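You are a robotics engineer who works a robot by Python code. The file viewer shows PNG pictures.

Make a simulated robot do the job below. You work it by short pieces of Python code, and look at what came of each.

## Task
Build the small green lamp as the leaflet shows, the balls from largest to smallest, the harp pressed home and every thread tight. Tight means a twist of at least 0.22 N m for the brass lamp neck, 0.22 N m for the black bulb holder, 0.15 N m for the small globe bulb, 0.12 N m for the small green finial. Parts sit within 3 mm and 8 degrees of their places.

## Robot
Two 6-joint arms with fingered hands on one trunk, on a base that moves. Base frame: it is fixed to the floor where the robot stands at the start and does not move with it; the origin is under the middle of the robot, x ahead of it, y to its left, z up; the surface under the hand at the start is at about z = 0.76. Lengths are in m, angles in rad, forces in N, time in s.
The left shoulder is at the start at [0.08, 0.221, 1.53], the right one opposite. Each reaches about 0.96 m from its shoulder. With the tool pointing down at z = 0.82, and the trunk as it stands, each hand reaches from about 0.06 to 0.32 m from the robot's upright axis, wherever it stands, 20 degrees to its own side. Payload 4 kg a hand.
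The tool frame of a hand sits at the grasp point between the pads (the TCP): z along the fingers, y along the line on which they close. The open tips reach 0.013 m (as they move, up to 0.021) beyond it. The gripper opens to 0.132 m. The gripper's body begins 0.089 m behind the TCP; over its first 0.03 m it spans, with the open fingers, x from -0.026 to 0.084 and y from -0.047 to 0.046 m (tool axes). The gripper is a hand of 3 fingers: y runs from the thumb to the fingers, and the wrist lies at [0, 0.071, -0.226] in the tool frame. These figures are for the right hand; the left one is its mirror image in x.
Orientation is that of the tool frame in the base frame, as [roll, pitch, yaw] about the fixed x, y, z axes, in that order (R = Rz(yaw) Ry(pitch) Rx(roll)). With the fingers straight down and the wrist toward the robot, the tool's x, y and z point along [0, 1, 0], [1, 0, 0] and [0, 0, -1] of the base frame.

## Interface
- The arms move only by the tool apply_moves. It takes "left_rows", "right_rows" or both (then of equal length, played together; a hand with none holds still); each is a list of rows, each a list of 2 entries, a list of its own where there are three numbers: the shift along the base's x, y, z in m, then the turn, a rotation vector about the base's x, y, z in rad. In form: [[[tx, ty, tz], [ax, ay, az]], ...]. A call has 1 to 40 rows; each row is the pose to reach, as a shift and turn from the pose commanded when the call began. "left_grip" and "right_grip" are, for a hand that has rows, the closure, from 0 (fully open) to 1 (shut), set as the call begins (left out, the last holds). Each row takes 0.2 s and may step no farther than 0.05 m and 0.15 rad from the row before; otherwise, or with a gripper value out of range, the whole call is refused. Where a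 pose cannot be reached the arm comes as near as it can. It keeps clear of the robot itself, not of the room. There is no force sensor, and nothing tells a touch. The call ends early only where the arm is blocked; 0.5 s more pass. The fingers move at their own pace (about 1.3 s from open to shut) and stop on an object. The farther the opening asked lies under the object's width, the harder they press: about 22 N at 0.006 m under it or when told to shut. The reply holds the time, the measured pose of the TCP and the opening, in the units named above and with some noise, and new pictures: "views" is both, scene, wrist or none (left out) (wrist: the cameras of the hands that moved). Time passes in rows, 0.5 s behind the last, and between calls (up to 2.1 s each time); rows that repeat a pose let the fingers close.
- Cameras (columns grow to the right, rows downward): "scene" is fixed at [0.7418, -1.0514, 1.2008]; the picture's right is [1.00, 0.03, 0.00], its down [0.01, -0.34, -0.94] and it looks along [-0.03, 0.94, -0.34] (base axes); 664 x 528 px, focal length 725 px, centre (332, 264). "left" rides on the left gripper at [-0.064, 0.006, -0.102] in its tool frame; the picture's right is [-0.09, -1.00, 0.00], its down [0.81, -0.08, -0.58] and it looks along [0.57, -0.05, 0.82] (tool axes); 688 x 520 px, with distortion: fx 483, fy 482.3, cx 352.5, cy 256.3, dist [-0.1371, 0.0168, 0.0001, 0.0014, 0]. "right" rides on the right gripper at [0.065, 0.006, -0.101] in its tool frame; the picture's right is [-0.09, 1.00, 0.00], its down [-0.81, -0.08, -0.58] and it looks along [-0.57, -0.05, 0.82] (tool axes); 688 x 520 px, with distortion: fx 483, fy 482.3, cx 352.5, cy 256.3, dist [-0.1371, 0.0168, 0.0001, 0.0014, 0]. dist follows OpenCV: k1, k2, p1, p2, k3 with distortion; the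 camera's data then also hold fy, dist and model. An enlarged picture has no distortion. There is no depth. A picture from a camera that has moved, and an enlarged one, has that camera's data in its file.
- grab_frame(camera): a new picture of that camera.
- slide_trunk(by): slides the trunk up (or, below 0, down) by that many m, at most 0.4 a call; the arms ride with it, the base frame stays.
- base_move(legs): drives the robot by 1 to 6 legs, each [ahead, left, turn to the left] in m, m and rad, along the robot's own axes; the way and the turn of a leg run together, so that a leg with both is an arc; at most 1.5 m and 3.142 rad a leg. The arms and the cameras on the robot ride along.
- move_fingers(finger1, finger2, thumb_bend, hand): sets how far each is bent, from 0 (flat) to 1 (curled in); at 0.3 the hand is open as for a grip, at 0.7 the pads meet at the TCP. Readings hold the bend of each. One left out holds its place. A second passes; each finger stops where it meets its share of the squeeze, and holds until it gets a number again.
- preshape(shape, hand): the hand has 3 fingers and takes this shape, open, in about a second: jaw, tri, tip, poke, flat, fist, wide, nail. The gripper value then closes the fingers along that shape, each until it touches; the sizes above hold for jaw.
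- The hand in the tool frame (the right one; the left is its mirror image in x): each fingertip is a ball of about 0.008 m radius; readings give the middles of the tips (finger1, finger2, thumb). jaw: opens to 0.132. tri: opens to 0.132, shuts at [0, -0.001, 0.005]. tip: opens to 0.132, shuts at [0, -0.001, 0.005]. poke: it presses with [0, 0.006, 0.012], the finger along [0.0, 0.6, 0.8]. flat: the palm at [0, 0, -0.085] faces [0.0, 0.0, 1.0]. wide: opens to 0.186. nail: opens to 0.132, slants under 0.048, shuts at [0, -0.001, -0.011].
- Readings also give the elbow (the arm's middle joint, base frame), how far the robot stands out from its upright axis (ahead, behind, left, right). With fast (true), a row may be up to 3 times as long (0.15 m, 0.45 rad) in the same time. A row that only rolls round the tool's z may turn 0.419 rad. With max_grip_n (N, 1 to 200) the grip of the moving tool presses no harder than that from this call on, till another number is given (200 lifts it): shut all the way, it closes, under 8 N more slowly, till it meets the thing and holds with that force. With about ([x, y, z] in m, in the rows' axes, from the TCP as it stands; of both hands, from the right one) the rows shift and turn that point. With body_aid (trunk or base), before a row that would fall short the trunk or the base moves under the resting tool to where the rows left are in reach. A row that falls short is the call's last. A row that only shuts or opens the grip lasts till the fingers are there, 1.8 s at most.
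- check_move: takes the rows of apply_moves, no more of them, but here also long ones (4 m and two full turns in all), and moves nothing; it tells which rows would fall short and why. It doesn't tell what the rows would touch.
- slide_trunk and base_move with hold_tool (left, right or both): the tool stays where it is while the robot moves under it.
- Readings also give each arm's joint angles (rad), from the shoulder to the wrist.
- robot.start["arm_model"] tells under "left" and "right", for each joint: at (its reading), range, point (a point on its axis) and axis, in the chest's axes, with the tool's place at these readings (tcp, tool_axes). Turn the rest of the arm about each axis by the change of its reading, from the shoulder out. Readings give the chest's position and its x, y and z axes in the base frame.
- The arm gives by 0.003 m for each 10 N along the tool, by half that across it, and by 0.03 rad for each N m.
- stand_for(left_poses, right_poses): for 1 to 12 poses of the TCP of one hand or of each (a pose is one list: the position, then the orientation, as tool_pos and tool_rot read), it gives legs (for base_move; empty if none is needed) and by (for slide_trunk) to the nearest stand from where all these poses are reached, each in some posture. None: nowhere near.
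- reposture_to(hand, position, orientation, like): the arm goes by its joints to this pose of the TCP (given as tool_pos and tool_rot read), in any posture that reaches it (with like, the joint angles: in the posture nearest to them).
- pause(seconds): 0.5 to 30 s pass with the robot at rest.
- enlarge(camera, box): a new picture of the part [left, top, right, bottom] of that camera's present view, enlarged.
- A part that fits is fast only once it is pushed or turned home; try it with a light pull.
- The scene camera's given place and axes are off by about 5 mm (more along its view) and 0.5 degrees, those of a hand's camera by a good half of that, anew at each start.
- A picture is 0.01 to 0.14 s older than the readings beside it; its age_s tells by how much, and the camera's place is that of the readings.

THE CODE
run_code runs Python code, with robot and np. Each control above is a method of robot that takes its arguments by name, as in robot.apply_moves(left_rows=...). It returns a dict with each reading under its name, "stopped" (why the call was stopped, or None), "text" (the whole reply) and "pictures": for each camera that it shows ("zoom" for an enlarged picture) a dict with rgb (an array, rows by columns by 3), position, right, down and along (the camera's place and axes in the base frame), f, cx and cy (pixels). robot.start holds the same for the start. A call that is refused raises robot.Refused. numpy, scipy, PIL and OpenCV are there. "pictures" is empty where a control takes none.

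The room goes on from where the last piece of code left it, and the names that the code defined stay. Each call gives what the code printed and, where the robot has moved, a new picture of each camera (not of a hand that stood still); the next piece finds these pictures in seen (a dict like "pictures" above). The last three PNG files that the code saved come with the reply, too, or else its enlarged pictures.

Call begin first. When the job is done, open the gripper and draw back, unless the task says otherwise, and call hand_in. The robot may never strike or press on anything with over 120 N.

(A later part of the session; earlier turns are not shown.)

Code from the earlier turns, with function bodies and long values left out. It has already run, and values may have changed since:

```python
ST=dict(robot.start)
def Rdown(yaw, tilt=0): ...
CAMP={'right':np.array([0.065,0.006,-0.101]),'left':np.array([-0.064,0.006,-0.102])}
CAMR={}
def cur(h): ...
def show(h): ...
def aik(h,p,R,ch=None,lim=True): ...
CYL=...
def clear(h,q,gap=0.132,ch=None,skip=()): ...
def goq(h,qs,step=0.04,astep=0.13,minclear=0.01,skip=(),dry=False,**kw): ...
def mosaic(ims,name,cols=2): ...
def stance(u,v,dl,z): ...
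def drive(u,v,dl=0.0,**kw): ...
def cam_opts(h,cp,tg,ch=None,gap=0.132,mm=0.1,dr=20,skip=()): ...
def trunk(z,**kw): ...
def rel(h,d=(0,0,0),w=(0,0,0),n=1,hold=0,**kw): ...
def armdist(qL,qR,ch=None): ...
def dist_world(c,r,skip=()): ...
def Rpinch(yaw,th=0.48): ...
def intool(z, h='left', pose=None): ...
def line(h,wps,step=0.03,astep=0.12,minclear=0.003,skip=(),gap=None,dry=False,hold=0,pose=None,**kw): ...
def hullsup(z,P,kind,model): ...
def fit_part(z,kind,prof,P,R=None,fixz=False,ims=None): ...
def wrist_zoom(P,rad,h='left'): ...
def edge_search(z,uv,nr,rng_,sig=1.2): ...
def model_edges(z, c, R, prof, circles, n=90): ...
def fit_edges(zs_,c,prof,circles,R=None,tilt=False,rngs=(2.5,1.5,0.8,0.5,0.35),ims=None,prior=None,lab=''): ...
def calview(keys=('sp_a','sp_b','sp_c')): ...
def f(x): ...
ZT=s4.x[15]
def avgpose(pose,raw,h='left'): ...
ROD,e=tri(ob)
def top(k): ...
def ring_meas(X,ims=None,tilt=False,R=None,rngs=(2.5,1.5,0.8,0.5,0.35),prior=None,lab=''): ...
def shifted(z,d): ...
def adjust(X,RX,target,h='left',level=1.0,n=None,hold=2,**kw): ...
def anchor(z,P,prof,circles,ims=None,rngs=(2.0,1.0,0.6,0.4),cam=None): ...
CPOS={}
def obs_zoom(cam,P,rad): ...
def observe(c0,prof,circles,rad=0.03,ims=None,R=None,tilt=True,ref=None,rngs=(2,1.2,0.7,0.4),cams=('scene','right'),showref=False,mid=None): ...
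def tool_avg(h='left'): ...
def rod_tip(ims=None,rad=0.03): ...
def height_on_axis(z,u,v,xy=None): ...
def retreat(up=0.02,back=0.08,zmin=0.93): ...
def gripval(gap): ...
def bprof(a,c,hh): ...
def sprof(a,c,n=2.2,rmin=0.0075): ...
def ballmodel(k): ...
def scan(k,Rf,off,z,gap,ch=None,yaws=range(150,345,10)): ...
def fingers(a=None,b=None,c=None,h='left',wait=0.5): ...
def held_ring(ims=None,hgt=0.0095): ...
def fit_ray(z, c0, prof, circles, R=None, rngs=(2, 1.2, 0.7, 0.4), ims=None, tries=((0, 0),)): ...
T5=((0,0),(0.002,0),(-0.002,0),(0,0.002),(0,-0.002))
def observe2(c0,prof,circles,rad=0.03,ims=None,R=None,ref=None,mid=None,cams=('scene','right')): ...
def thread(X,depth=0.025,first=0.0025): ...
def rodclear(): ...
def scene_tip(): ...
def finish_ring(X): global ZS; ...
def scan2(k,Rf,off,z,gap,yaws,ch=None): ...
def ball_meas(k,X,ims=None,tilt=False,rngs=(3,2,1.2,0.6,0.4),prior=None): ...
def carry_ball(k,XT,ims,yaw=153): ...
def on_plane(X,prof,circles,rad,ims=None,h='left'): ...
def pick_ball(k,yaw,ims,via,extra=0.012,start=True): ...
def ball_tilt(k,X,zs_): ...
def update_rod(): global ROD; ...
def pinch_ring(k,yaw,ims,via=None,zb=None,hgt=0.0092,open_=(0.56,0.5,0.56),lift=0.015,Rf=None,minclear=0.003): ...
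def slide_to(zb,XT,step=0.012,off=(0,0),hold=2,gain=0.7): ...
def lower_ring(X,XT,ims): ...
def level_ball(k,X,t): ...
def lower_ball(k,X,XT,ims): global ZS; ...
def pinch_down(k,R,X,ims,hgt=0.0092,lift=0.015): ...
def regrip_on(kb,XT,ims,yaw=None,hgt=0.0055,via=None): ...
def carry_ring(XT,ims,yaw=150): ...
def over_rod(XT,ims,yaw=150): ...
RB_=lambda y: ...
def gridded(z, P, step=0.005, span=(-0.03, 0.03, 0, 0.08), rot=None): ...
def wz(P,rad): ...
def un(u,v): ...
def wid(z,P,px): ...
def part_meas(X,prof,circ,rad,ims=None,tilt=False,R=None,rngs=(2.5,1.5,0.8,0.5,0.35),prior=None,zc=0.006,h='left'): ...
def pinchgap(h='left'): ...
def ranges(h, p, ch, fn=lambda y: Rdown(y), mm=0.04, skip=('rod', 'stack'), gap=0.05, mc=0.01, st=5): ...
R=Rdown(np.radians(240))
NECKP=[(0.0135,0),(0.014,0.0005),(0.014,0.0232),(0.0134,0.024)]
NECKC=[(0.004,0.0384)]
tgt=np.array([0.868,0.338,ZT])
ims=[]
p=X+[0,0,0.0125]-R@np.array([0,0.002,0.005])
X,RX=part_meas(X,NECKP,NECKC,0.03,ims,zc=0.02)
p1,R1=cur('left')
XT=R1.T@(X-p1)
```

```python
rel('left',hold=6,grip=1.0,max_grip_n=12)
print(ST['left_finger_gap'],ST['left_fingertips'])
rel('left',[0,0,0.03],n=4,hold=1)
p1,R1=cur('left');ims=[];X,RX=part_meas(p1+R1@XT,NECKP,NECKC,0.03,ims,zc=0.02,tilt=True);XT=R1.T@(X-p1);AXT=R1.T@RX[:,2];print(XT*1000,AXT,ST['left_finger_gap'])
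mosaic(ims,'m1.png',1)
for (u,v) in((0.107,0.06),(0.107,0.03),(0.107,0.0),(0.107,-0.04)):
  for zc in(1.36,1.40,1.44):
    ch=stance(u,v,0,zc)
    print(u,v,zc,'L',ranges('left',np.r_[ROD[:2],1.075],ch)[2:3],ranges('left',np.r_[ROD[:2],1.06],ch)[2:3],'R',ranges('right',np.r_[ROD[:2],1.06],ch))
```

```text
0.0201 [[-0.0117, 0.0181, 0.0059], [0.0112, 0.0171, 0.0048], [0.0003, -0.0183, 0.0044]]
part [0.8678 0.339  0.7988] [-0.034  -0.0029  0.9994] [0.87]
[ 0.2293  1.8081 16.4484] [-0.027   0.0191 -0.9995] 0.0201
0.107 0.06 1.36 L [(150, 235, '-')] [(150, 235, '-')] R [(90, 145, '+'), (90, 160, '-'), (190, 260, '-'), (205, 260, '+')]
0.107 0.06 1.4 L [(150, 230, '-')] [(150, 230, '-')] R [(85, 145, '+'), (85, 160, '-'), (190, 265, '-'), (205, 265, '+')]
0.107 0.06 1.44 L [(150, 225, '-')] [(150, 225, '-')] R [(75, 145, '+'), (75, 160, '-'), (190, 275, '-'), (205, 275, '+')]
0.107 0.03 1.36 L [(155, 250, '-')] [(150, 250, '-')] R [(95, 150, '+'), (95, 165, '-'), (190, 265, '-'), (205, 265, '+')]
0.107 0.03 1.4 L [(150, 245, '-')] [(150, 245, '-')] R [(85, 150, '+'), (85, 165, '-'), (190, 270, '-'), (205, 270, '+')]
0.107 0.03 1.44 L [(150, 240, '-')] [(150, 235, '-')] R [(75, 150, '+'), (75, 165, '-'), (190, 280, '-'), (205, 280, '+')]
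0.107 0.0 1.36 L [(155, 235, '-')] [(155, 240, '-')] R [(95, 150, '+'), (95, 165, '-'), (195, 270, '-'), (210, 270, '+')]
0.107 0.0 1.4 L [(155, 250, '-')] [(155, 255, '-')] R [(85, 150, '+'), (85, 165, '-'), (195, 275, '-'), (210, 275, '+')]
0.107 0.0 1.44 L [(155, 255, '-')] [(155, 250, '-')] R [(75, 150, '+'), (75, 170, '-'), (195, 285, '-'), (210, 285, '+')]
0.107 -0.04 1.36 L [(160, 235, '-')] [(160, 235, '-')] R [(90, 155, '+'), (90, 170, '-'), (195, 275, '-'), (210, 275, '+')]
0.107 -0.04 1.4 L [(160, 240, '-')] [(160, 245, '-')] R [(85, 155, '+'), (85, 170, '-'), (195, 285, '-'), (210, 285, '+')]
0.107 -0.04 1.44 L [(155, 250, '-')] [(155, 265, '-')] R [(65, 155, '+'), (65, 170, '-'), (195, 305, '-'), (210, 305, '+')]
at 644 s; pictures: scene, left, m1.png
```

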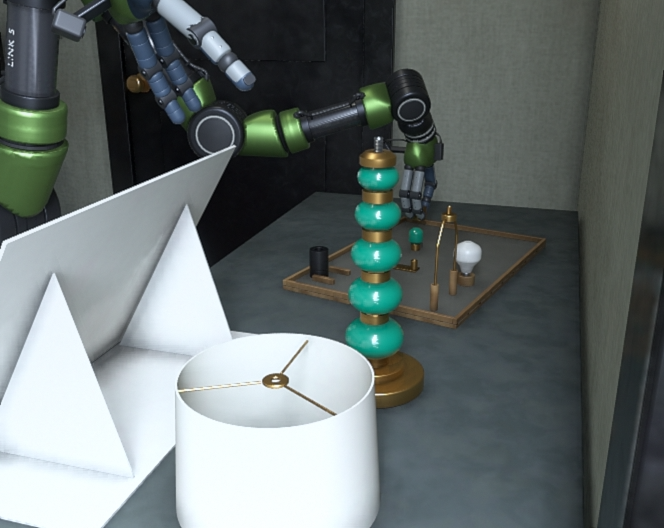

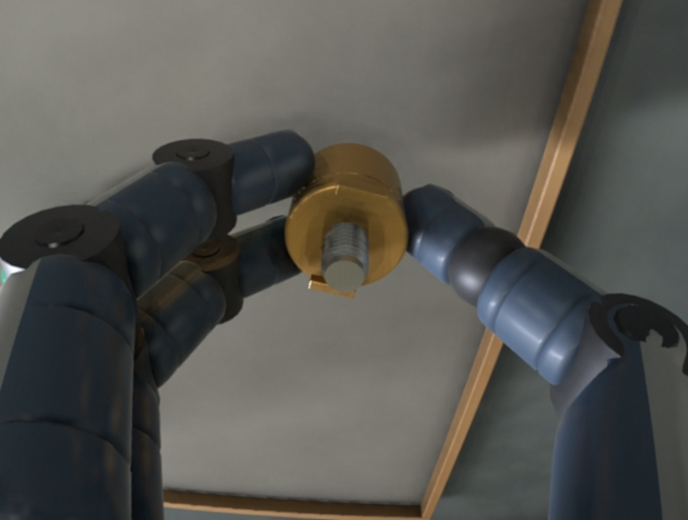

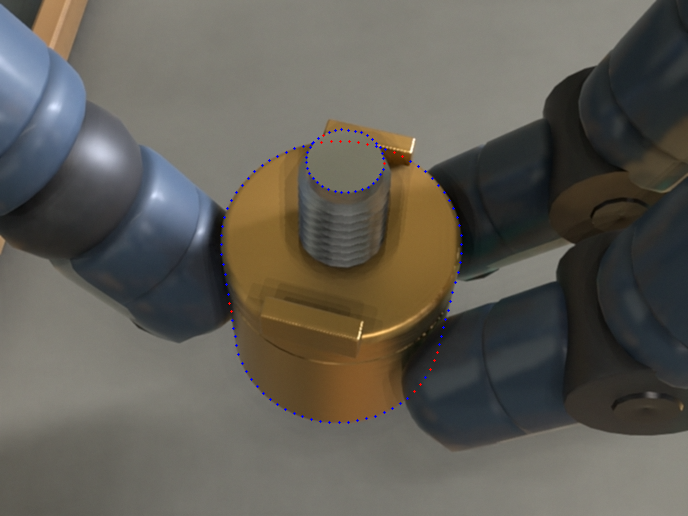

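```python
CYL.pop('neck',None);CYL.pop('neck2',None)
p1,R1=cur('left');line('left',[(p1+[-0.02,-0.05,0.2],R1)],step=0.025)
pr,Rr=cur('right');cp=pr+Rr@CAMP['right'];print('right cam',cp,(Rr@CAMR['right'])[:,2],CPOS)
ch=stance(0.107,0.03,0,1.38)
QL=[[q for q in aik('left',np.r_[ROD[:2],1.07],Rdown(np.radians(y)),ch) if q[5]<0][0] for y in range(155,246,15)]
for az in (150,170,190,210,230):
  for d,zz in((0.22,1.12),(0.26,1.14),(0.3,1.16)):
    c=np.r_[ROD[:2]+d*np.array([np.cos(np.radians(az)),np.sin(np.radians(az))]),zz]
    o=[(r,q.round(2).tolist(),cl,round(min(armdist(ql,q,ch) for ql in QL),3)) for r,p,q,cl in cam_opts('right',c,np.r_[ROD[:2],1.075],ch) if cl[0]>0.025]
    o=[x for x in o if x[3]>0.03]
    if o: print(az,d,sorted(o,key=lambda x:-min(x[2][0],x[3]))[:2])
```

```text
line 9 clear (0.054, 'fin') margin 0.08 arms 0.312
right cam [ 0.4992 -0.375   1.1677] [ 0.8369  0.3606 -0.412 ] {}
170 0.3 [(-20, [-0.03, -0.33, 0.0, 2.25, 1.27, -0.97, -0.08], (0.047, 'board'), np.float64(0.057)), (0, [-0.18, -0.38, 0.0, 2.19, 1.57, -0.62, -0.14], (0.056, 'board'), np.float64(0.044))]
190 0.26 [(-160, [-0.14, 0.25, 0.0, 2.29, -0.3, -1.83, -1.71], (0.075, 'board'), np.float64(0.038))]
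190 0.3 [(-180, [-0.24, 0.16, 0.0, 2.45, -0.54, -1.73, -1.97], (0.064, 'board'), np.float64(0.044)), (-180, [-0.24, 0.16, 0.0, 2.45, 2.6, 1.73, 1.17], (0.064, 'board'), np.float64(0.044))]
210 0.22 [(-180, [-0.03, 0.25, 0.0, 2.14, -0.06, -1.36, -2.17], (0.059, 'board'), np.float64(0.049)), (-160, [0.04, 0.35, 0.0, 2.04, 0.08, -1.61, -1.99], (0.071, 'board'), np.float64(0.038))]
210 0.26 [(-160, [0.1, 0.35, 0.0, 2.13, 0.1, -1.74, -2.04], (0.077, 'board'), np.float64(0.069)), (-180, [0.03, 0.24, 0.0, 2.23, -0.02, -1.48, -2.24], (0.053, 'board'), np.float64(0.075))]
210 0.3 [(-160, [0.17, 0.36, 0.0, 2.21, 0.14, -1.85, -2.09], (0.09, 'board'), np.float64(0.081)), (-180, [0.11, 0.24, 0.0, 2.32, 0.03, -1.59, -2.3], (0.064, 'board'), np.float64(0.095))]
230 0.22 [(-180, [0.13, 0.39, 0.0, 1.91, 0.38, -1.34, -2.54], (0.075, 'board'), np.float64(0.05)), (-180, [0.13, 0.39, 0.0, 1.91, -2.76, 1.34, 0.6], (0.075, 'board'), np.float64(0.05))]
230 0.26 [(-180, [0.2, 0.41, 0.0, 1.97, 0.41, -1.45, -2.59], (0.071, 'board'), np.float64(0.078)), (-180, [0.2, 0.41, 0.0, 1.97, -2.73, 1.45, 0.55], (0.071, 'board'), np.float64(0.078))]
230 0.3 [(-160, [0.28, 0.55, 0.0, 1.85, 0.43, -1.77, -2.42], (0.097, 'board'), np.float64(0.11)), (-160, [0.28, 0.55, 0.0, 1.85, -2.71, 1.77, 0.72], (0.097, 'board'), np.float64(0.11))]
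at 646 s; pictures: scene, left
```

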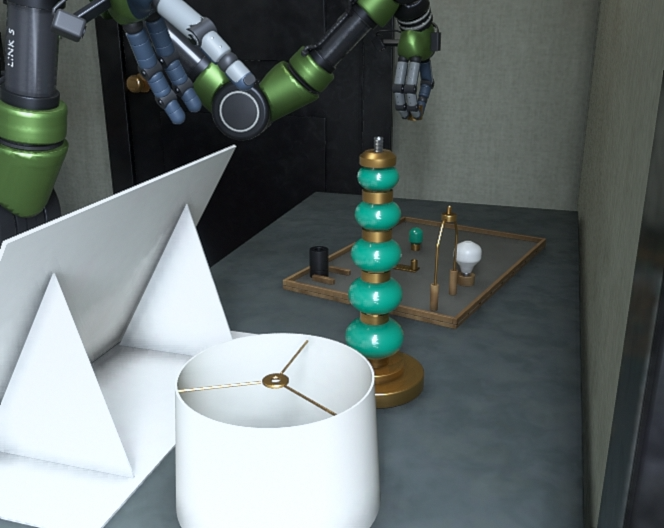

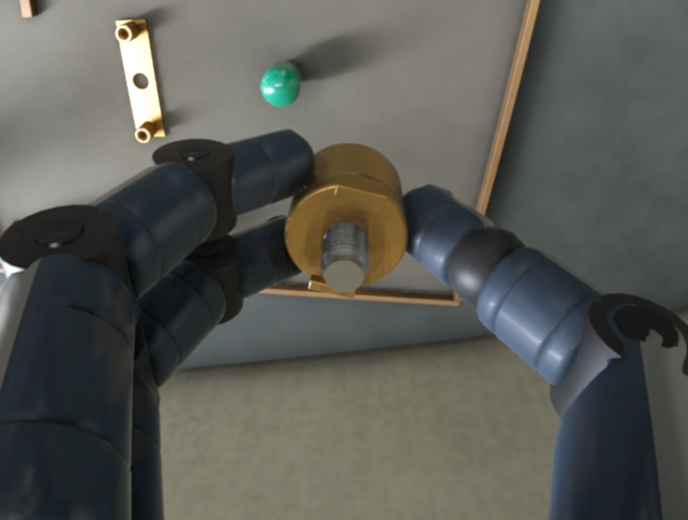

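```python
trunk(1.38)
for v in np.linspace(0.12,0.03,4): print(clear('right',ST['right_joint angles'],0.132,stance(0.107,v,0,1.38)),clear('left',ST['left_joint angles'],0.03,stance(0.107,v,0,1.38)))
drive(0.107,0.03)
assert ST['left_finger_gap']>0.018
c=np.r_[ROD[:2]+0.28*np.array([np.cos(np.radians(200)),np.sin(np.radians(200))]),1.135]
o=[(r,q,cl,round(min(armdist(ql,q) for ql in QL),3)) for r,p,q,cl in cam_opts('right',c,np.r_[ROD[:2],1.075],dr=10) if cl[0]>0.025 and q[5]<0]
for x in o: print(x)
```

```text
left (0.196, 'fin')
right (0.043, 'board')
None [0.1437, 0.0859, 1.3787]
(0.133, 'board') (0.272, 'wall')
(0.133, 'board') (0.272, 'wall')
(0.133, 'board') (0.272, 'board')
(0.133, 'board') (0.246, 'board')
stopped None u,v 0.107645 0.03134000000000001 dl -0.008365501122853891
(-180, array([-0.055 ,  0.1365,  0.    ,  2.3794, -0.2278, -1.5135, -2.0681]), (0.046, 'board'), np.float64(0.074))
(-170, array([-0.0037,  0.1905,  0.    ,  2.3464, -0.1338, -1.6488, -1.9849]), (0.059, 'board'), np.float64(0.069))
(-160, array([ 0.0481,  0.2363,  0.    ,  2.3048, -0.0318, -1.7653, -1.8906]), (0.072, 'board'), np.float64(0.065))
(-150, array([ 0.0985,  0.2732,  0.    ,  2.2564,  0.0786, -1.8624, -1.7866]), (0.082, 'board'), np.float64(0.06))
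(170, array([-0.1036,  0.0756,  0.    ,  2.4022, -0.3154, -1.3611, -2.1391]), (0.034, 'board'), np.float64(0.076))
at 650 s; pictures: scene, right, left
```

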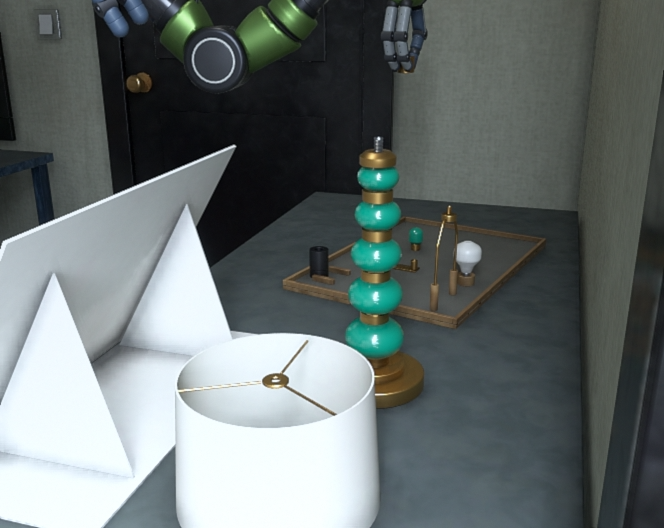

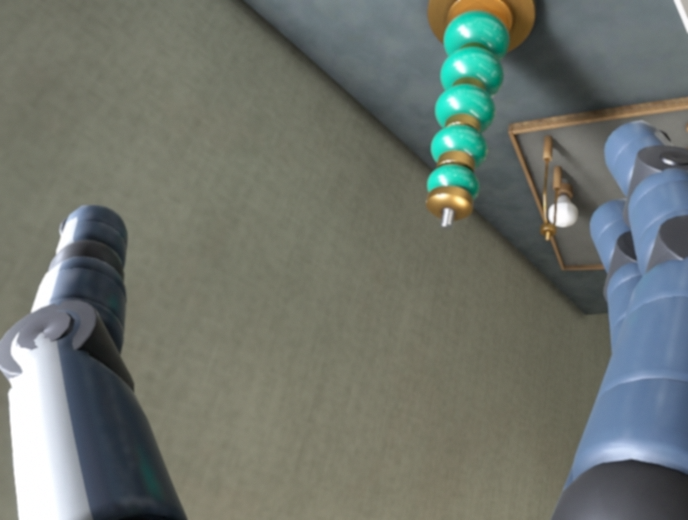

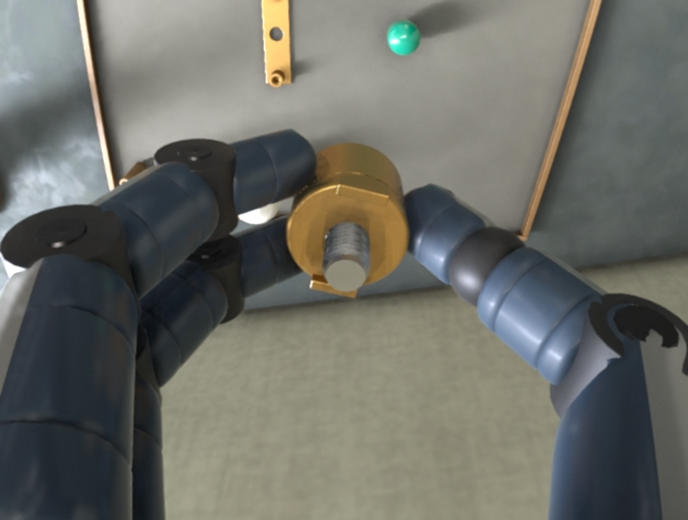

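```python
goq('right',[o[1][1]])
p1,R1=cur('left');X,RX=part_meas(p1+R1@XT,NECKP,NECKC,0.03,None,zc=0.02,tilt=True);XT=R1.T@(X-p1);AXT=R1.T@RX[:,2];print(XT*1000,AXT)
R=Rdown(np.radians(238));pt=ROD+[0,0,0.025]-R@XT
line('left',[(pt+[0,0.1,0.015],R),(pt,R)],step=0.02,hold=2,minclear=0.015)
show('left')
p1,R1=cur('left');ims=[];X,RX=part_meas(p1+R1@XT,NECKP,NECKC,0.03,ims,zc=0.02,tilt=True);XT=R1.T@(X-p1);AXT=R1.T@RX[:,2];print(XT*1000,AXT)
ims.append(obs_zoom('scene',ROD+[0,0,0.015],0.045)['rgb']);ims.append(np.rot90(obs_zoom('right',ROD+[0,0,0.015],0.045)['rgb'],2))
mosaic(ims,'m1.png',2)
```

```text
rows 5 clear (0.059, 'board') margin 0.14
right pos [ 0.6154 -0.3181  1.1051] rot [ 2.991  0.745 -2.865] gap 0.1318 q [ 0.     0.194  0.     2.344 -0.133 -1.649 -1.986] t 651.5
part [0.8226 0.2055 1.0885] [-0.0361 -0.0026  0.9993] [0.85]
[ 0.2071  1.4963 16.5558] [-0.0289  0.0221 -0.9993]
Traceback (most recent call last):
  File "code142", line 4, in <module>
    line('left',[(pt+[0,0.1,0.015],R),(pt,R)],step=0.02,hold=2,minclear=0.015)
    ~~~~^^^^^^^^^^^^^^^^^^^^^^^^^^^^^^^^^^^^^^^^^^^^^^^^^^^^^^^^^^^^^^^^^^^^^^
  File "code40", line 9, in line
    s=aik(h,p0+d,rv(w)@R0_);assert s,('no ik',p0+d)
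                                   ^
AssertionError: ('no ik', array([0.8048, 0.0919, 1.1082]))
at 652 s; pictures: scene, right, 1364_zoom.png
```

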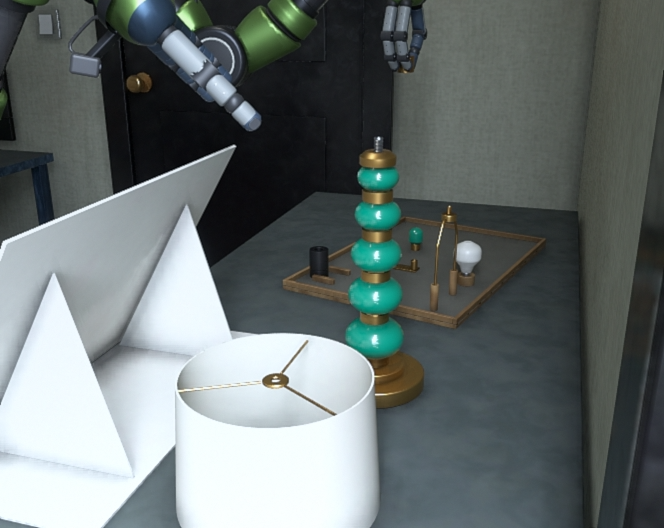

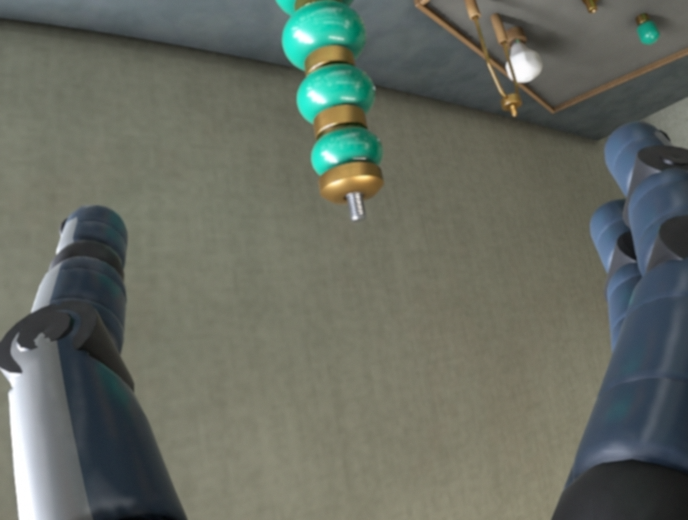

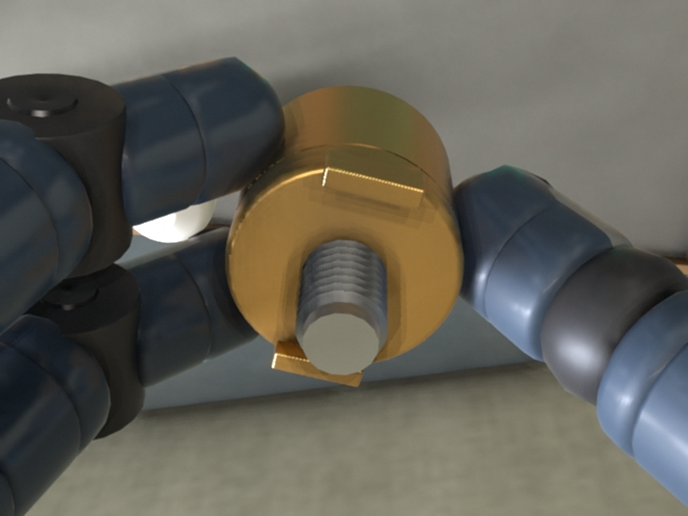

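```python
R=Rdown(np.radians(235));pt=ROD+[0,0,0.02]-R@XT
p1,R1=cur('left')
line('left',[(p1+[0,-0.05,0],Rdown(np.radians(220))),(pt+[0.02,0.2,0.01],Rdown(np.radians(205))),(pt+[0,0.05,0.005],Rdown(np.radians(225))),(pt,R)],step=0.02,hold=2,minclear=0.012)
show('left')
p1,R1=cur('left');ims=[];X,RX=part_meas(p1+R1@XT,NECKP,NECKC,0.03,ims,zc=0.02,tilt=True);XT=R1.T@(X-p1);AXT=R1.T@RX[:,2];print(XT*1000,AXT)
ims.append(obs_zoom('scene',ROD+[0,0,0.015],0.045)['rgb']);ims.append(np.rot90(obs_zoom('right',ROD+[0,0,0.015],0.045)['rgb'],2))
mosaic(ims,'m1.png',2)
```

```text
line 25 clear (0.026, 'rod') margin 0.06 arms 0.090
left pos [ 0.7645 -0.2571  1.0938] rot [ 3.141  0.004 -0.615] gap 0.0192 q [-0.538  1.117  0.     0.778 -0.744 -1.95  -1.63 ] t 658.0
part [ 0.764  -0.2583  1.0771] [-0.0268  0.0062  0.9996] [0.84]
[ 0.2901  1.2596 16.6712] [-0.0295  0.011  -0.9995]
at 658 s; pictures: scene, left, m1.png
```

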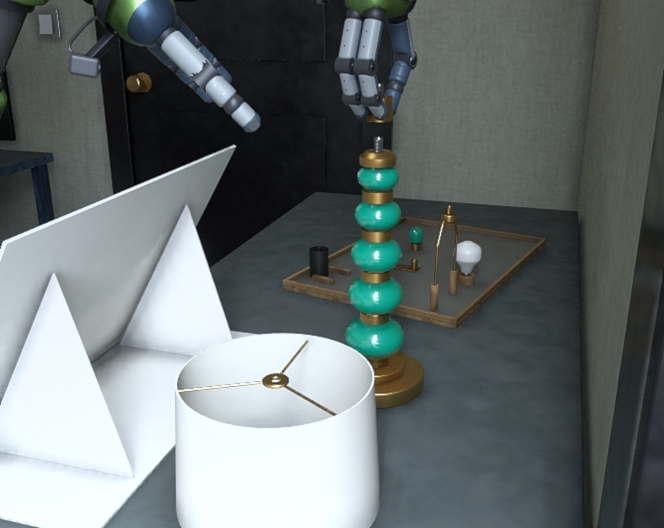

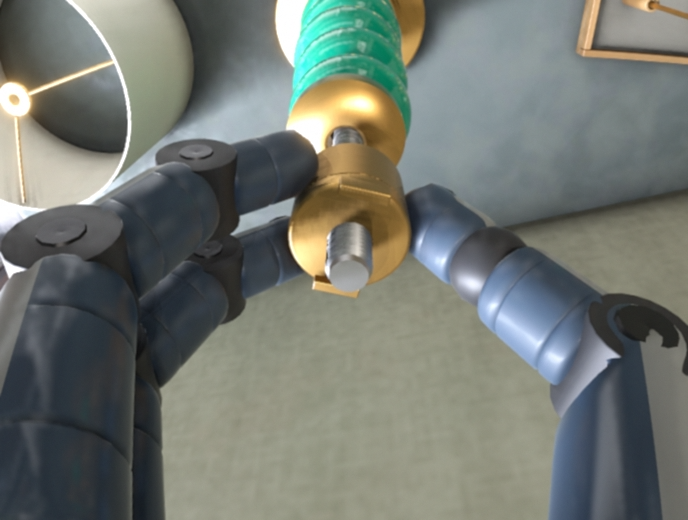

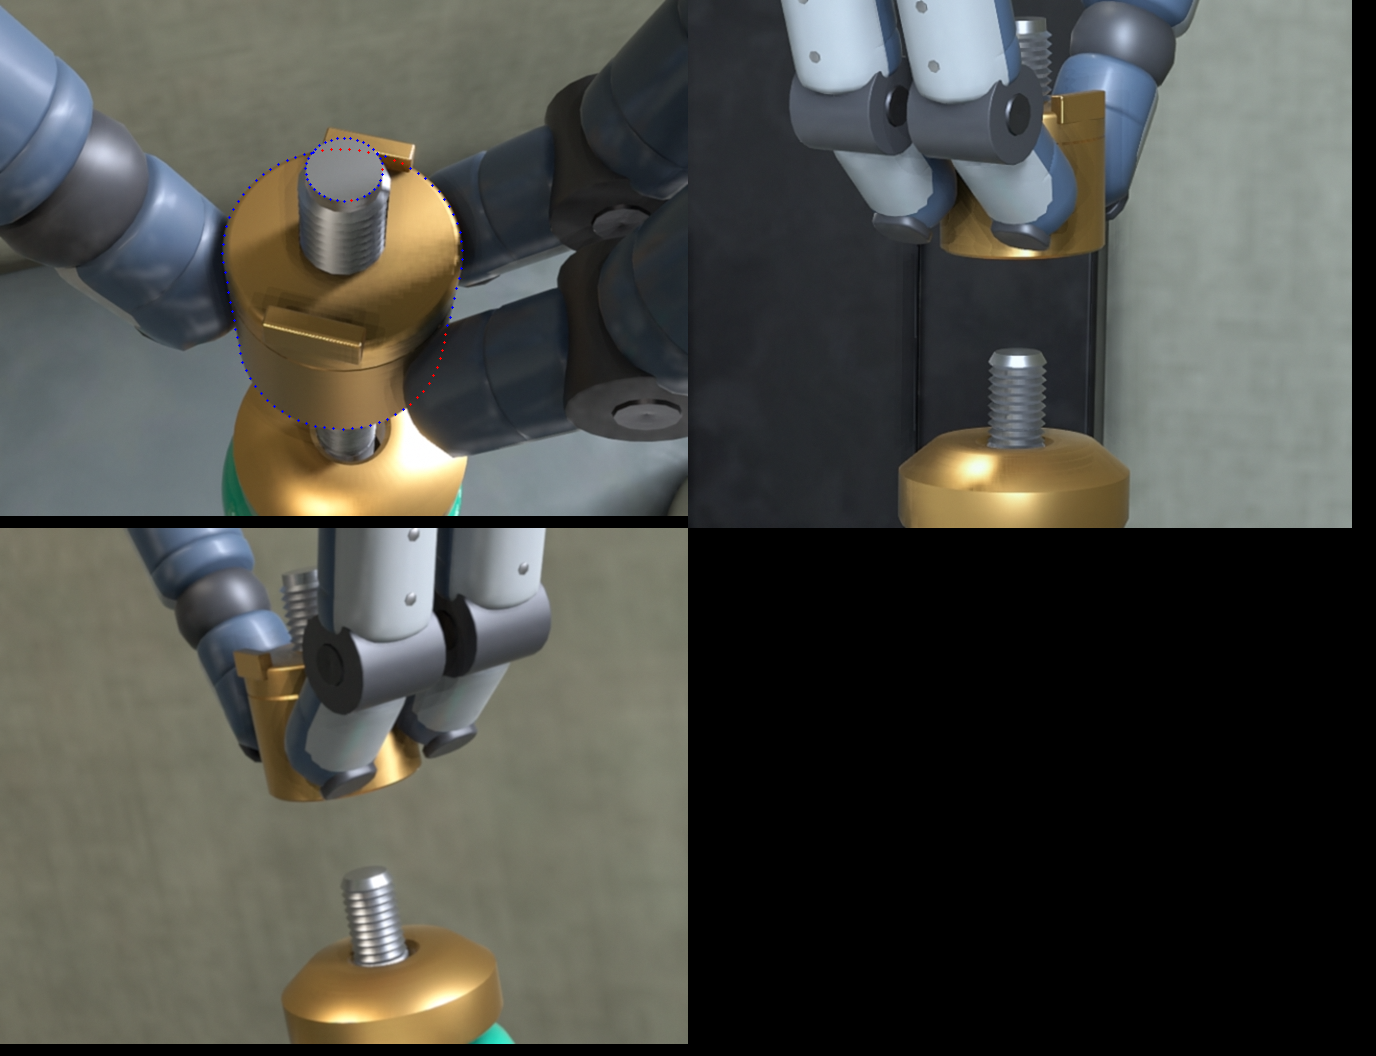

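```python
RODS=[(0.005,-0.013),(0.005,-0.002),(0.004,0)]
adjust(X,RX,ROD+[0,0,0.005])
def neck_obs(c0,ims=None): return observe2(c0,NECKP,[],0.035,ims,ref=(ROD,RODS,[]),mid=ROD+[0,0,0.005])
ims=[];log=[]
for k in range(3):
    if k:
        p1,R1=cur('left');rel('left',w=[0,0,-np.radians(40)],n=6,hold=2,about=(R1@XT).tolist())
    pa,Ra=tool_avg();X,RX=part_meas(pa+Ra@XT,NECKP,NECKC,0.03,None,zc=0.02,tilt=True);p1,R1=cur('left');XT=R1.T@(X-p1)
    Xo=neck_obs(pa+Ra@XT,ims);print('by readings',((pa+Ra@XT-ROD)*1000).round(2),XT*1000);log.append((pa,Ra,Xo));show('left')
mosaic(ims,'m1.png',2)
```

```text
part [ 0.765  -0.26    1.0639] [-0.0109  0.0032  0.9999] [0.83]
scene anchor 0.00 [0.7]; right anchor 0.93 [0.6]; part - ref [ 0.64 -0.69  5.2 ] z2 3.9 [0.62, 0.61]
by readings [ 1.31 -0.68  5.82] [ 0.2017  1.2317 16.552 ]
left pos [ 0.7659 -0.2589  1.0804] rot [ 3.133  0.019 -0.614] gap 0.0192 q [-0.534  1.127  0.     0.721 -0.723 -1.927 -1.606] t 658.9
part [ 0.7648 -0.2602  1.0648] [-0.0034 -0.0019  1.    ] [0.76]
scene anchor 0.00 [0.7]; right anchor 0.98 [0.62]; part - ref [ 0.22 -1.63  5.87] z2 4.5 [0.78, 0.38]
by readings [ 0.73 -1.21  6.17] [ 0.3375  1.3032 16.6043]
left pos [ 0.7662 -0.26    1.0814] rot [ 3.135  0.032 -1.311] gap 0.0192 q [-0.531  0.951  0.     1.08  -0.611 -1.66  -2.248] t 660.6
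part [ 0.7636 -0.2598  1.0654] [0.0074 0.0086 0.9999] [0.79]
scene anchor 0.01 [0.71]; right anchor 0.95 [0.61]; part - ref [-0.69 -0.27  5.42] z2 4.0 [0.68, 0.68]
by readings [-0.46 -0.87  6.64] [ 0.2687  1.4105 16.4445]
left pos [ 0.765  -0.2606  1.0818] rot [ 3.131  0.022 -2.008] gap 0.0192 q [-0.478  0.846  0.     1.288 -0.223 -1.475 -2.878] t 662.5
at 663 s; pictures: scene, left, m1.png
```

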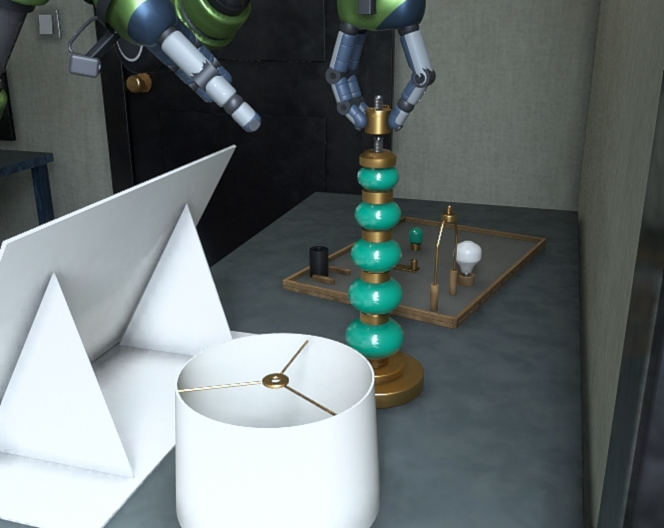

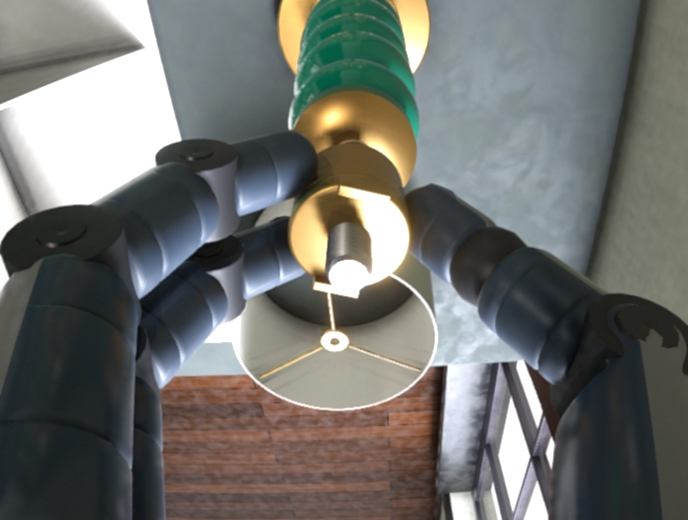

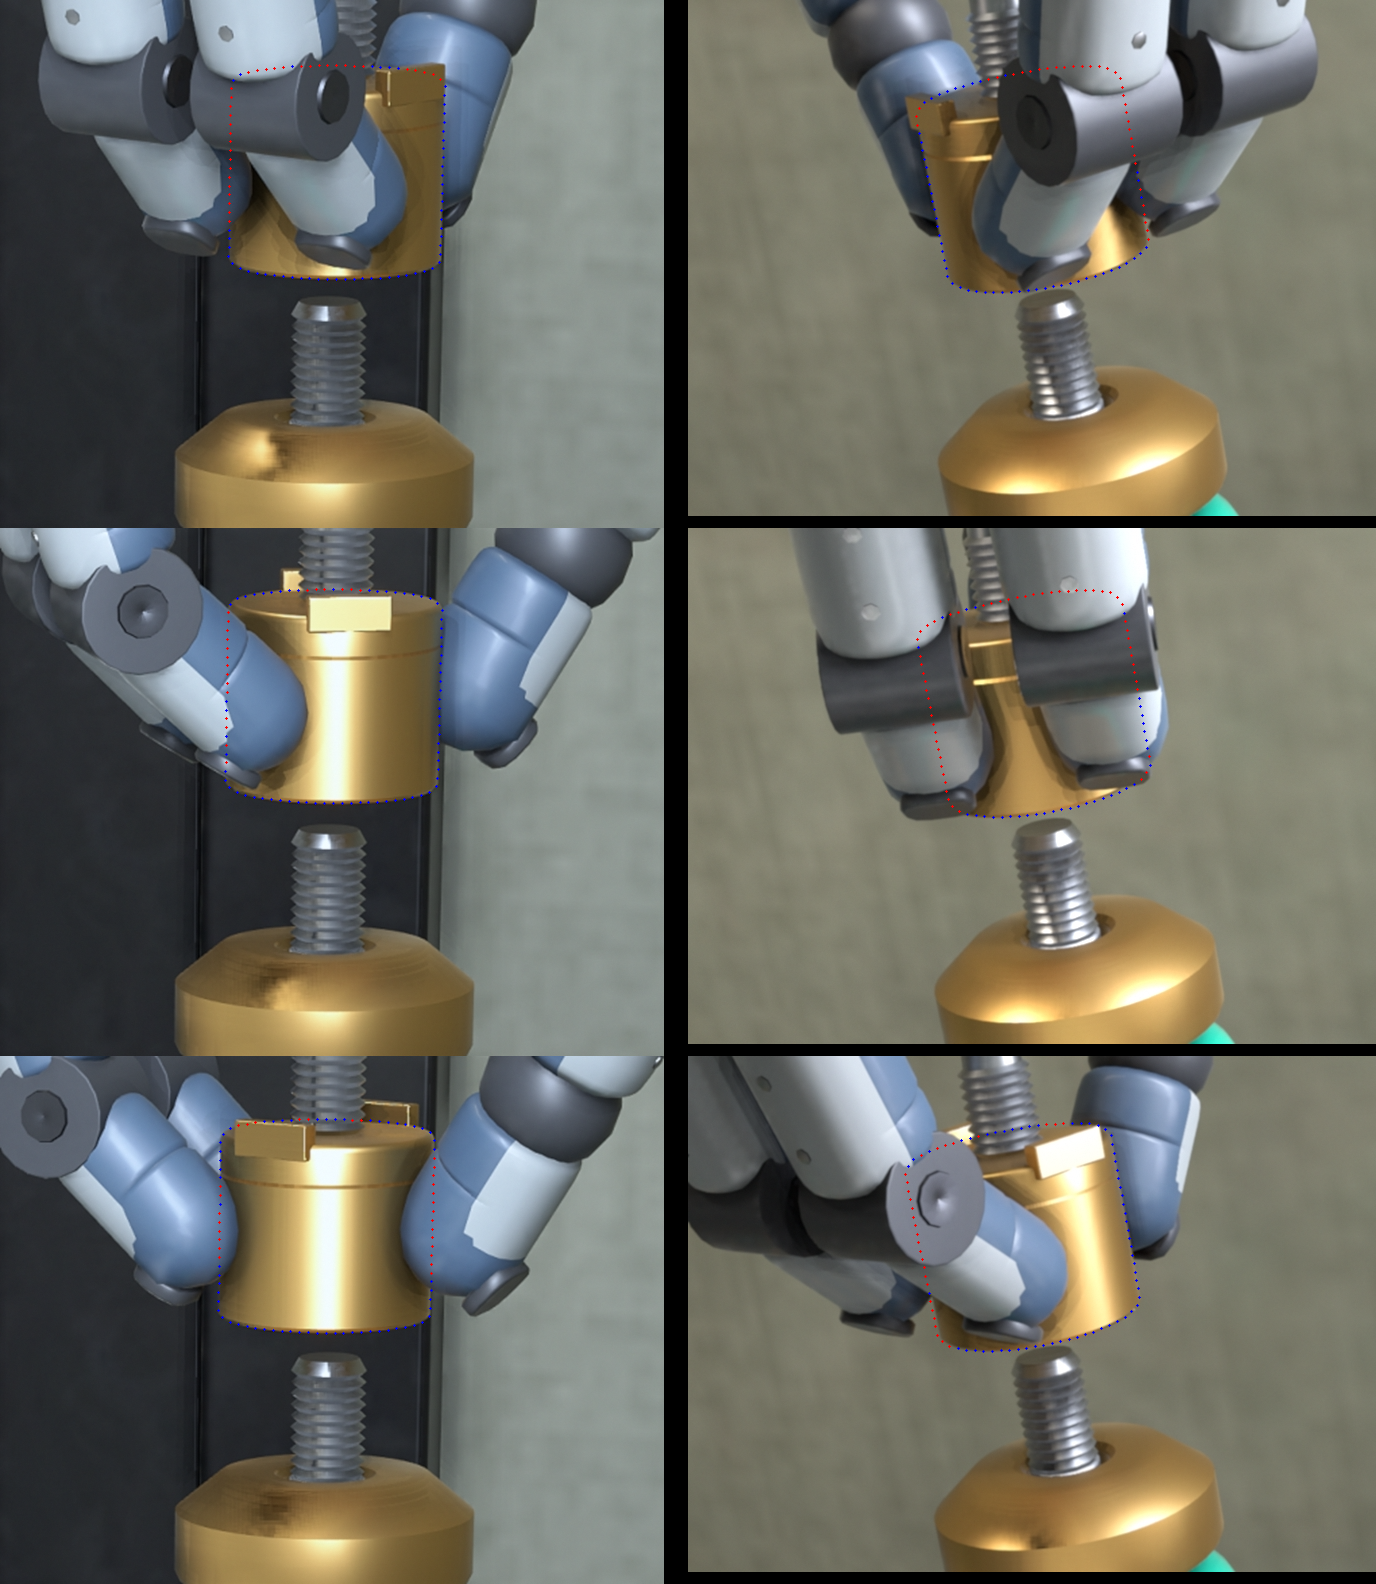

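```python
p1,R1=cur('left');rel('left',[-0.0006,0.0007,-0.003],w=[0,0,np.radians(80)],n=11,hold=2,about=(R1@XT).tolist())
ims=[];pa,Ra=tool_avg();Xo=neck_obs(pa+Ra@XT,ims);print('by readings',((pa+Ra@XT-ROD)*1000).round(2))
mosaic(ims,'m1.png',2)
```

```text
scene anchor -0.01 [0.7]; right anchor 0.98 [0.66]; part - ref [-0.28  2.04  2.42] z2 1.2 [0.61, 0.62]
by readings [-0.22  1.9   3.39]
at 665 s; pictures: scene, left, m1.png
```

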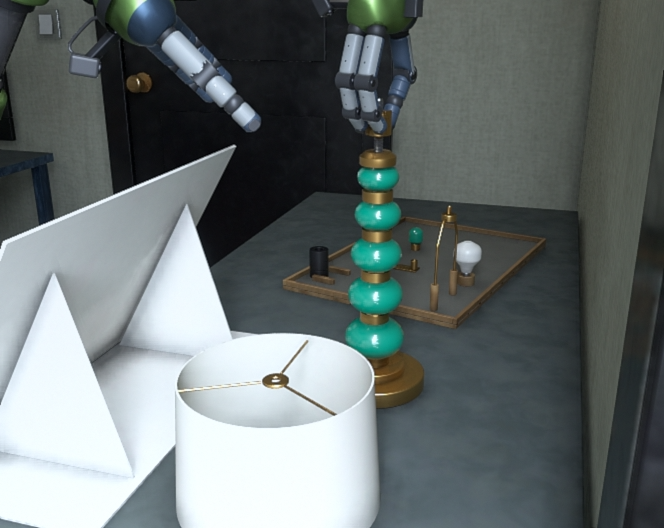

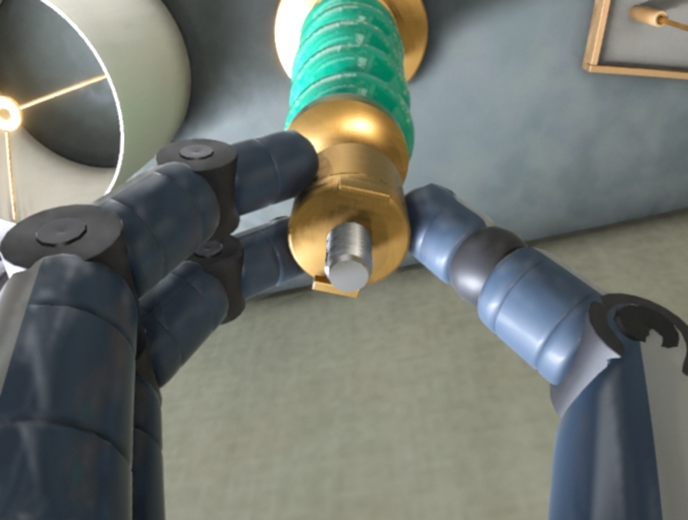

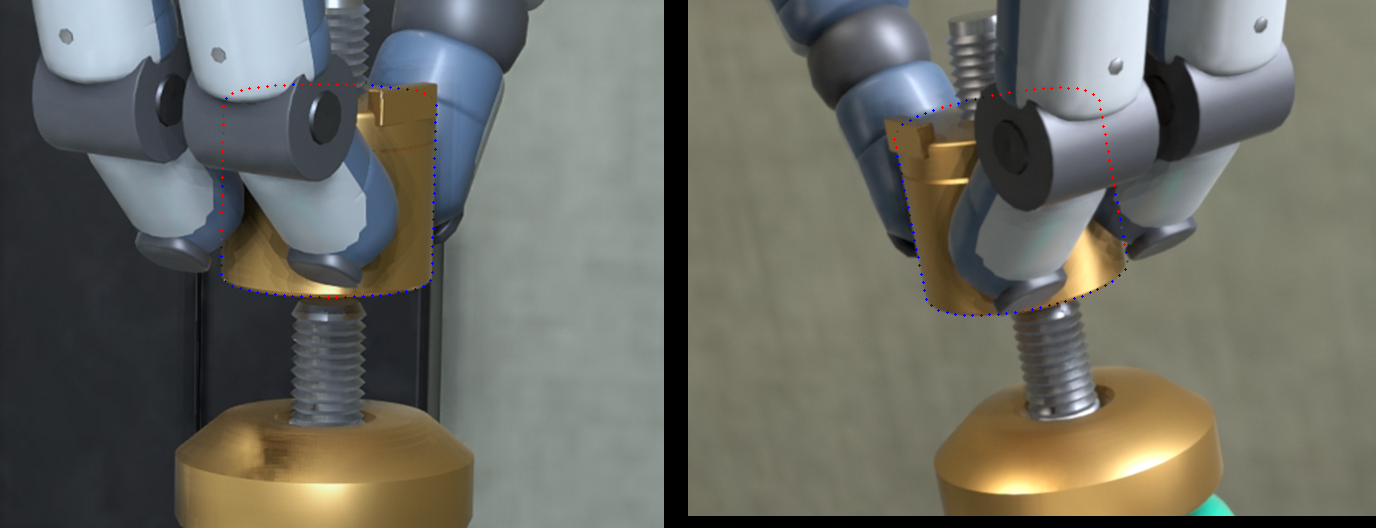

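```python
rel('left',[0.0002,-0.0018,-0.001],hold=2)
ims=[];pa,Ra=tool_avg();Xo=neck_obs(pa+Ra@XT,ims);print('by readings',((pa+Ra@XT-ROD)*1000).round(2))
mosaic(ims,'m1.png',2)
```

```text
scene anchor -0.06 [0.54]; right anchor 0.14 [0.58]; part - ref [-0.41 -1.82  1.32] z2 0.1 [0.64, 0.6]
by readings [ 0.09 -1.27  2.69]
at 666 s; pictures: scene, left, m1.png
```

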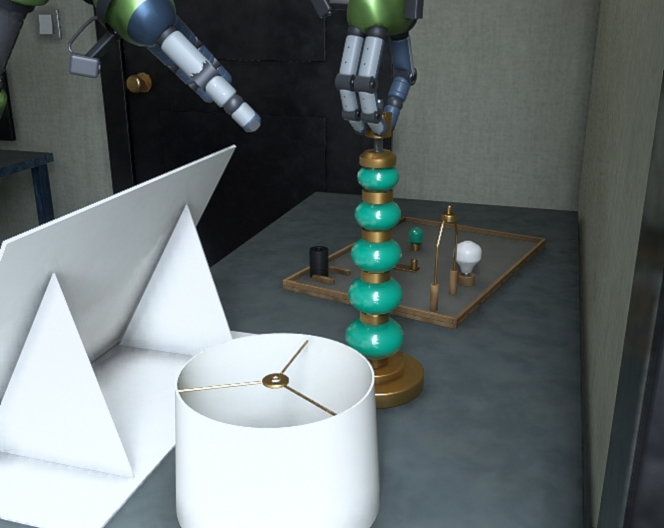

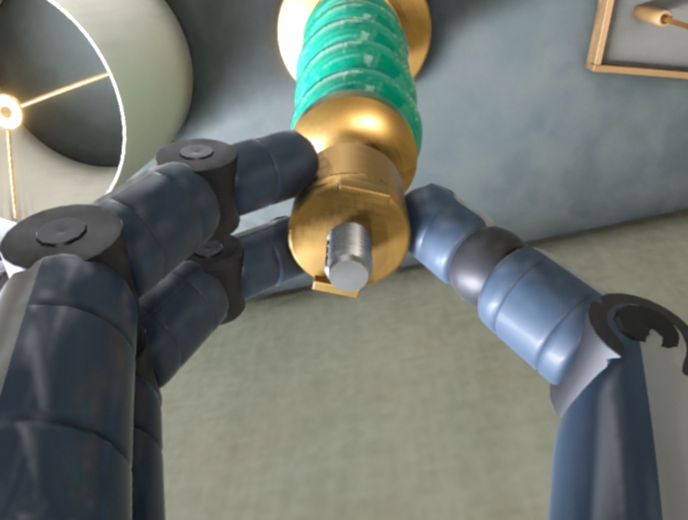

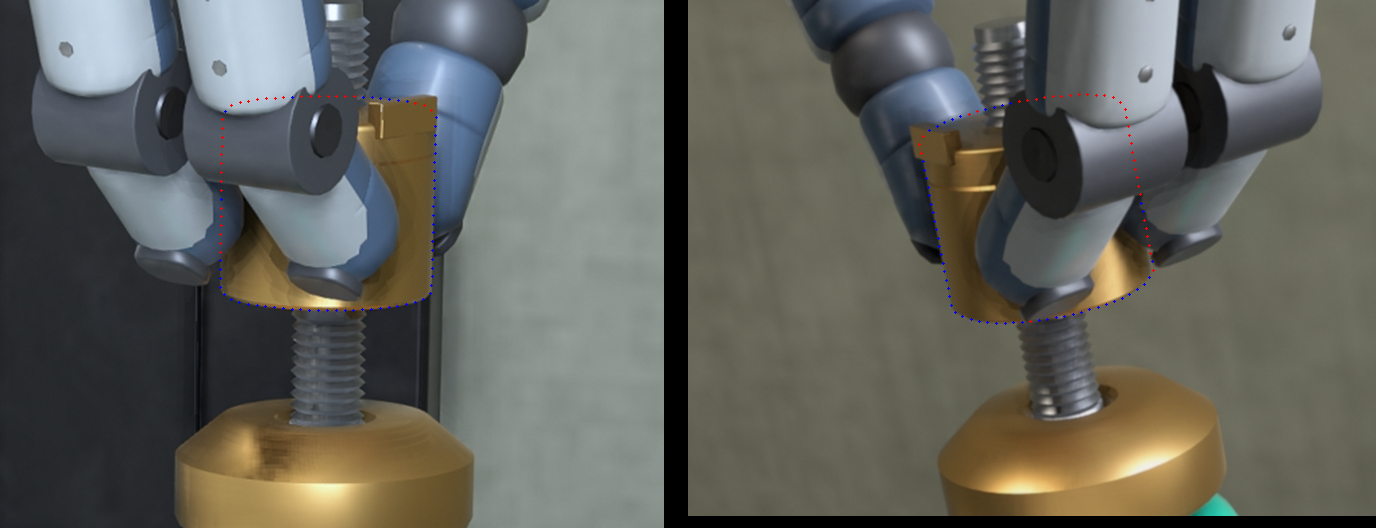

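```python
rel('left',[0.0002,0.0012,0.0],hold=3)
ims=[];pa,Ra=tool_avg();Xo=neck_obs(pa+Ra@XT,ims);print('by readings',((pa+Ra@XT-ROD)*1000).round(2))
mosaic(ims,'m1.png',2)
```

```text
scene anchor 0.43 [0.63]; right anchor 1.02 [0.61]; part - ref [0.37 0.24 0.81] z2 -0.3 [0.62, 0.62]
by readings [1.14 0.68 2.04]
at 667 s; pictures: scene, m1.png
```

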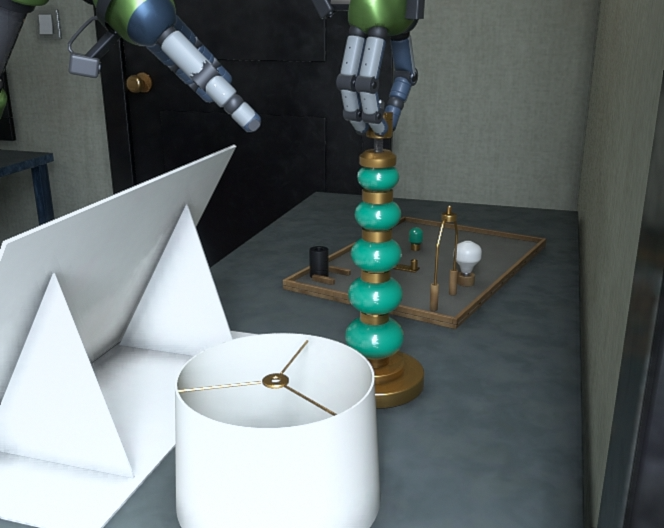

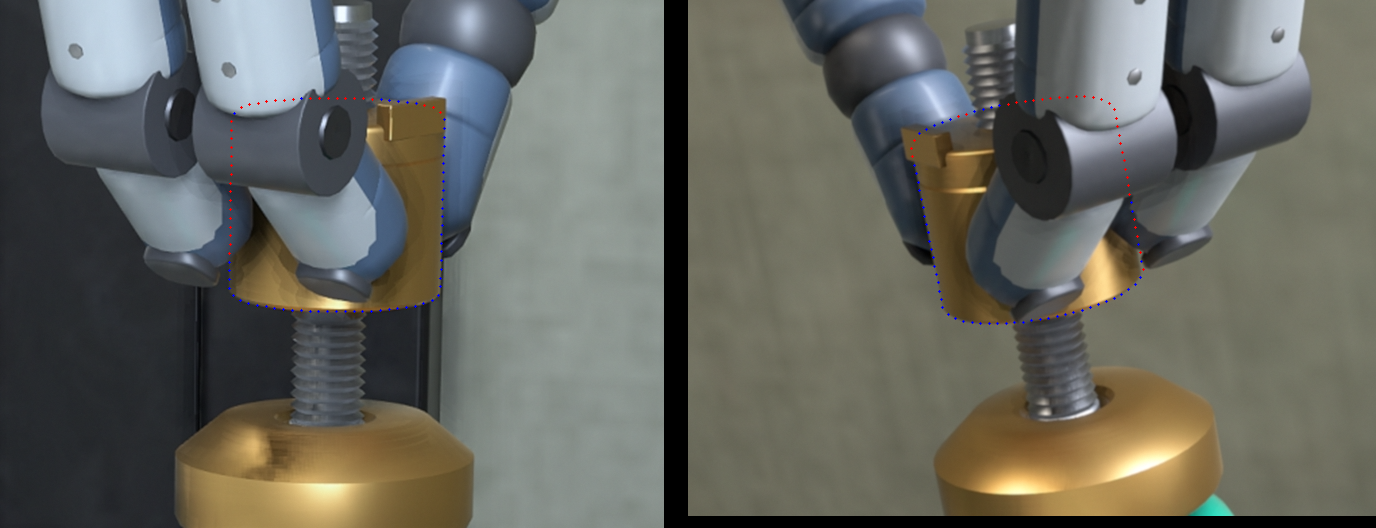

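```python
def sc(c0,prof,circ=(),rad=0.035,ims=None,mid=None,tries=T5):
    z=obs_zoom('scene',ROD+[0,0,0.005] if mid is None else mid,rad);x,g=fit_ray(z,c0,prof,list(circ),ims=ims,tries=tries)
    c=z['position'];x=c+(x-c)*(ROD[1]-c[1])/(x[1]-c[1]);return x,g
ims=[];x=Xo.copy()
for k in range(3):
    rel('left',[-0.0004 if k==0 else 0,0,-0.0015],n=2,hold=1)
    x,g=sc(x-[0,0,0.001],NECKP,ims=ims);pa,Ra=tool_avg();print('scene',((x-ROD)*1000).round(2),g,'by readings',((pa+Ra@XT-ROD)*1000).round(2),ST['left_tool_rot'])
X,RX=part_meas(pa+Ra@XT,NECKP,NECKC,0.03,ims,zc=0.02,tilt=True);p1,R1=cur('left');print(R1.T@(X-p1)*1000)
mosaic(ims,'m1.png',2)
```

```text
scene [ 0.09 -0.   -0.44] 0.63 by readings [ 0.73 -1.35  0.14] [3.134, 0.027, -0.61]
scene [-0.53 -0.   -1.77] 0.64 by readings [-0.32 -0.65 -0.41] [3.134, 0.027, -0.61]
scene [-0.18 -0.   -4.28] 0.64 by readings [-0.22 -0.85 -3.16] [3.134, 0.027, -0.61]
part [ 0.764  -0.2588  1.0551] [-0.0055  0.0009  1.    ] [0.85]
[ 0.2734  1.3436 16.5328]
at 669 s; pictures: scene, left, m1.png
```

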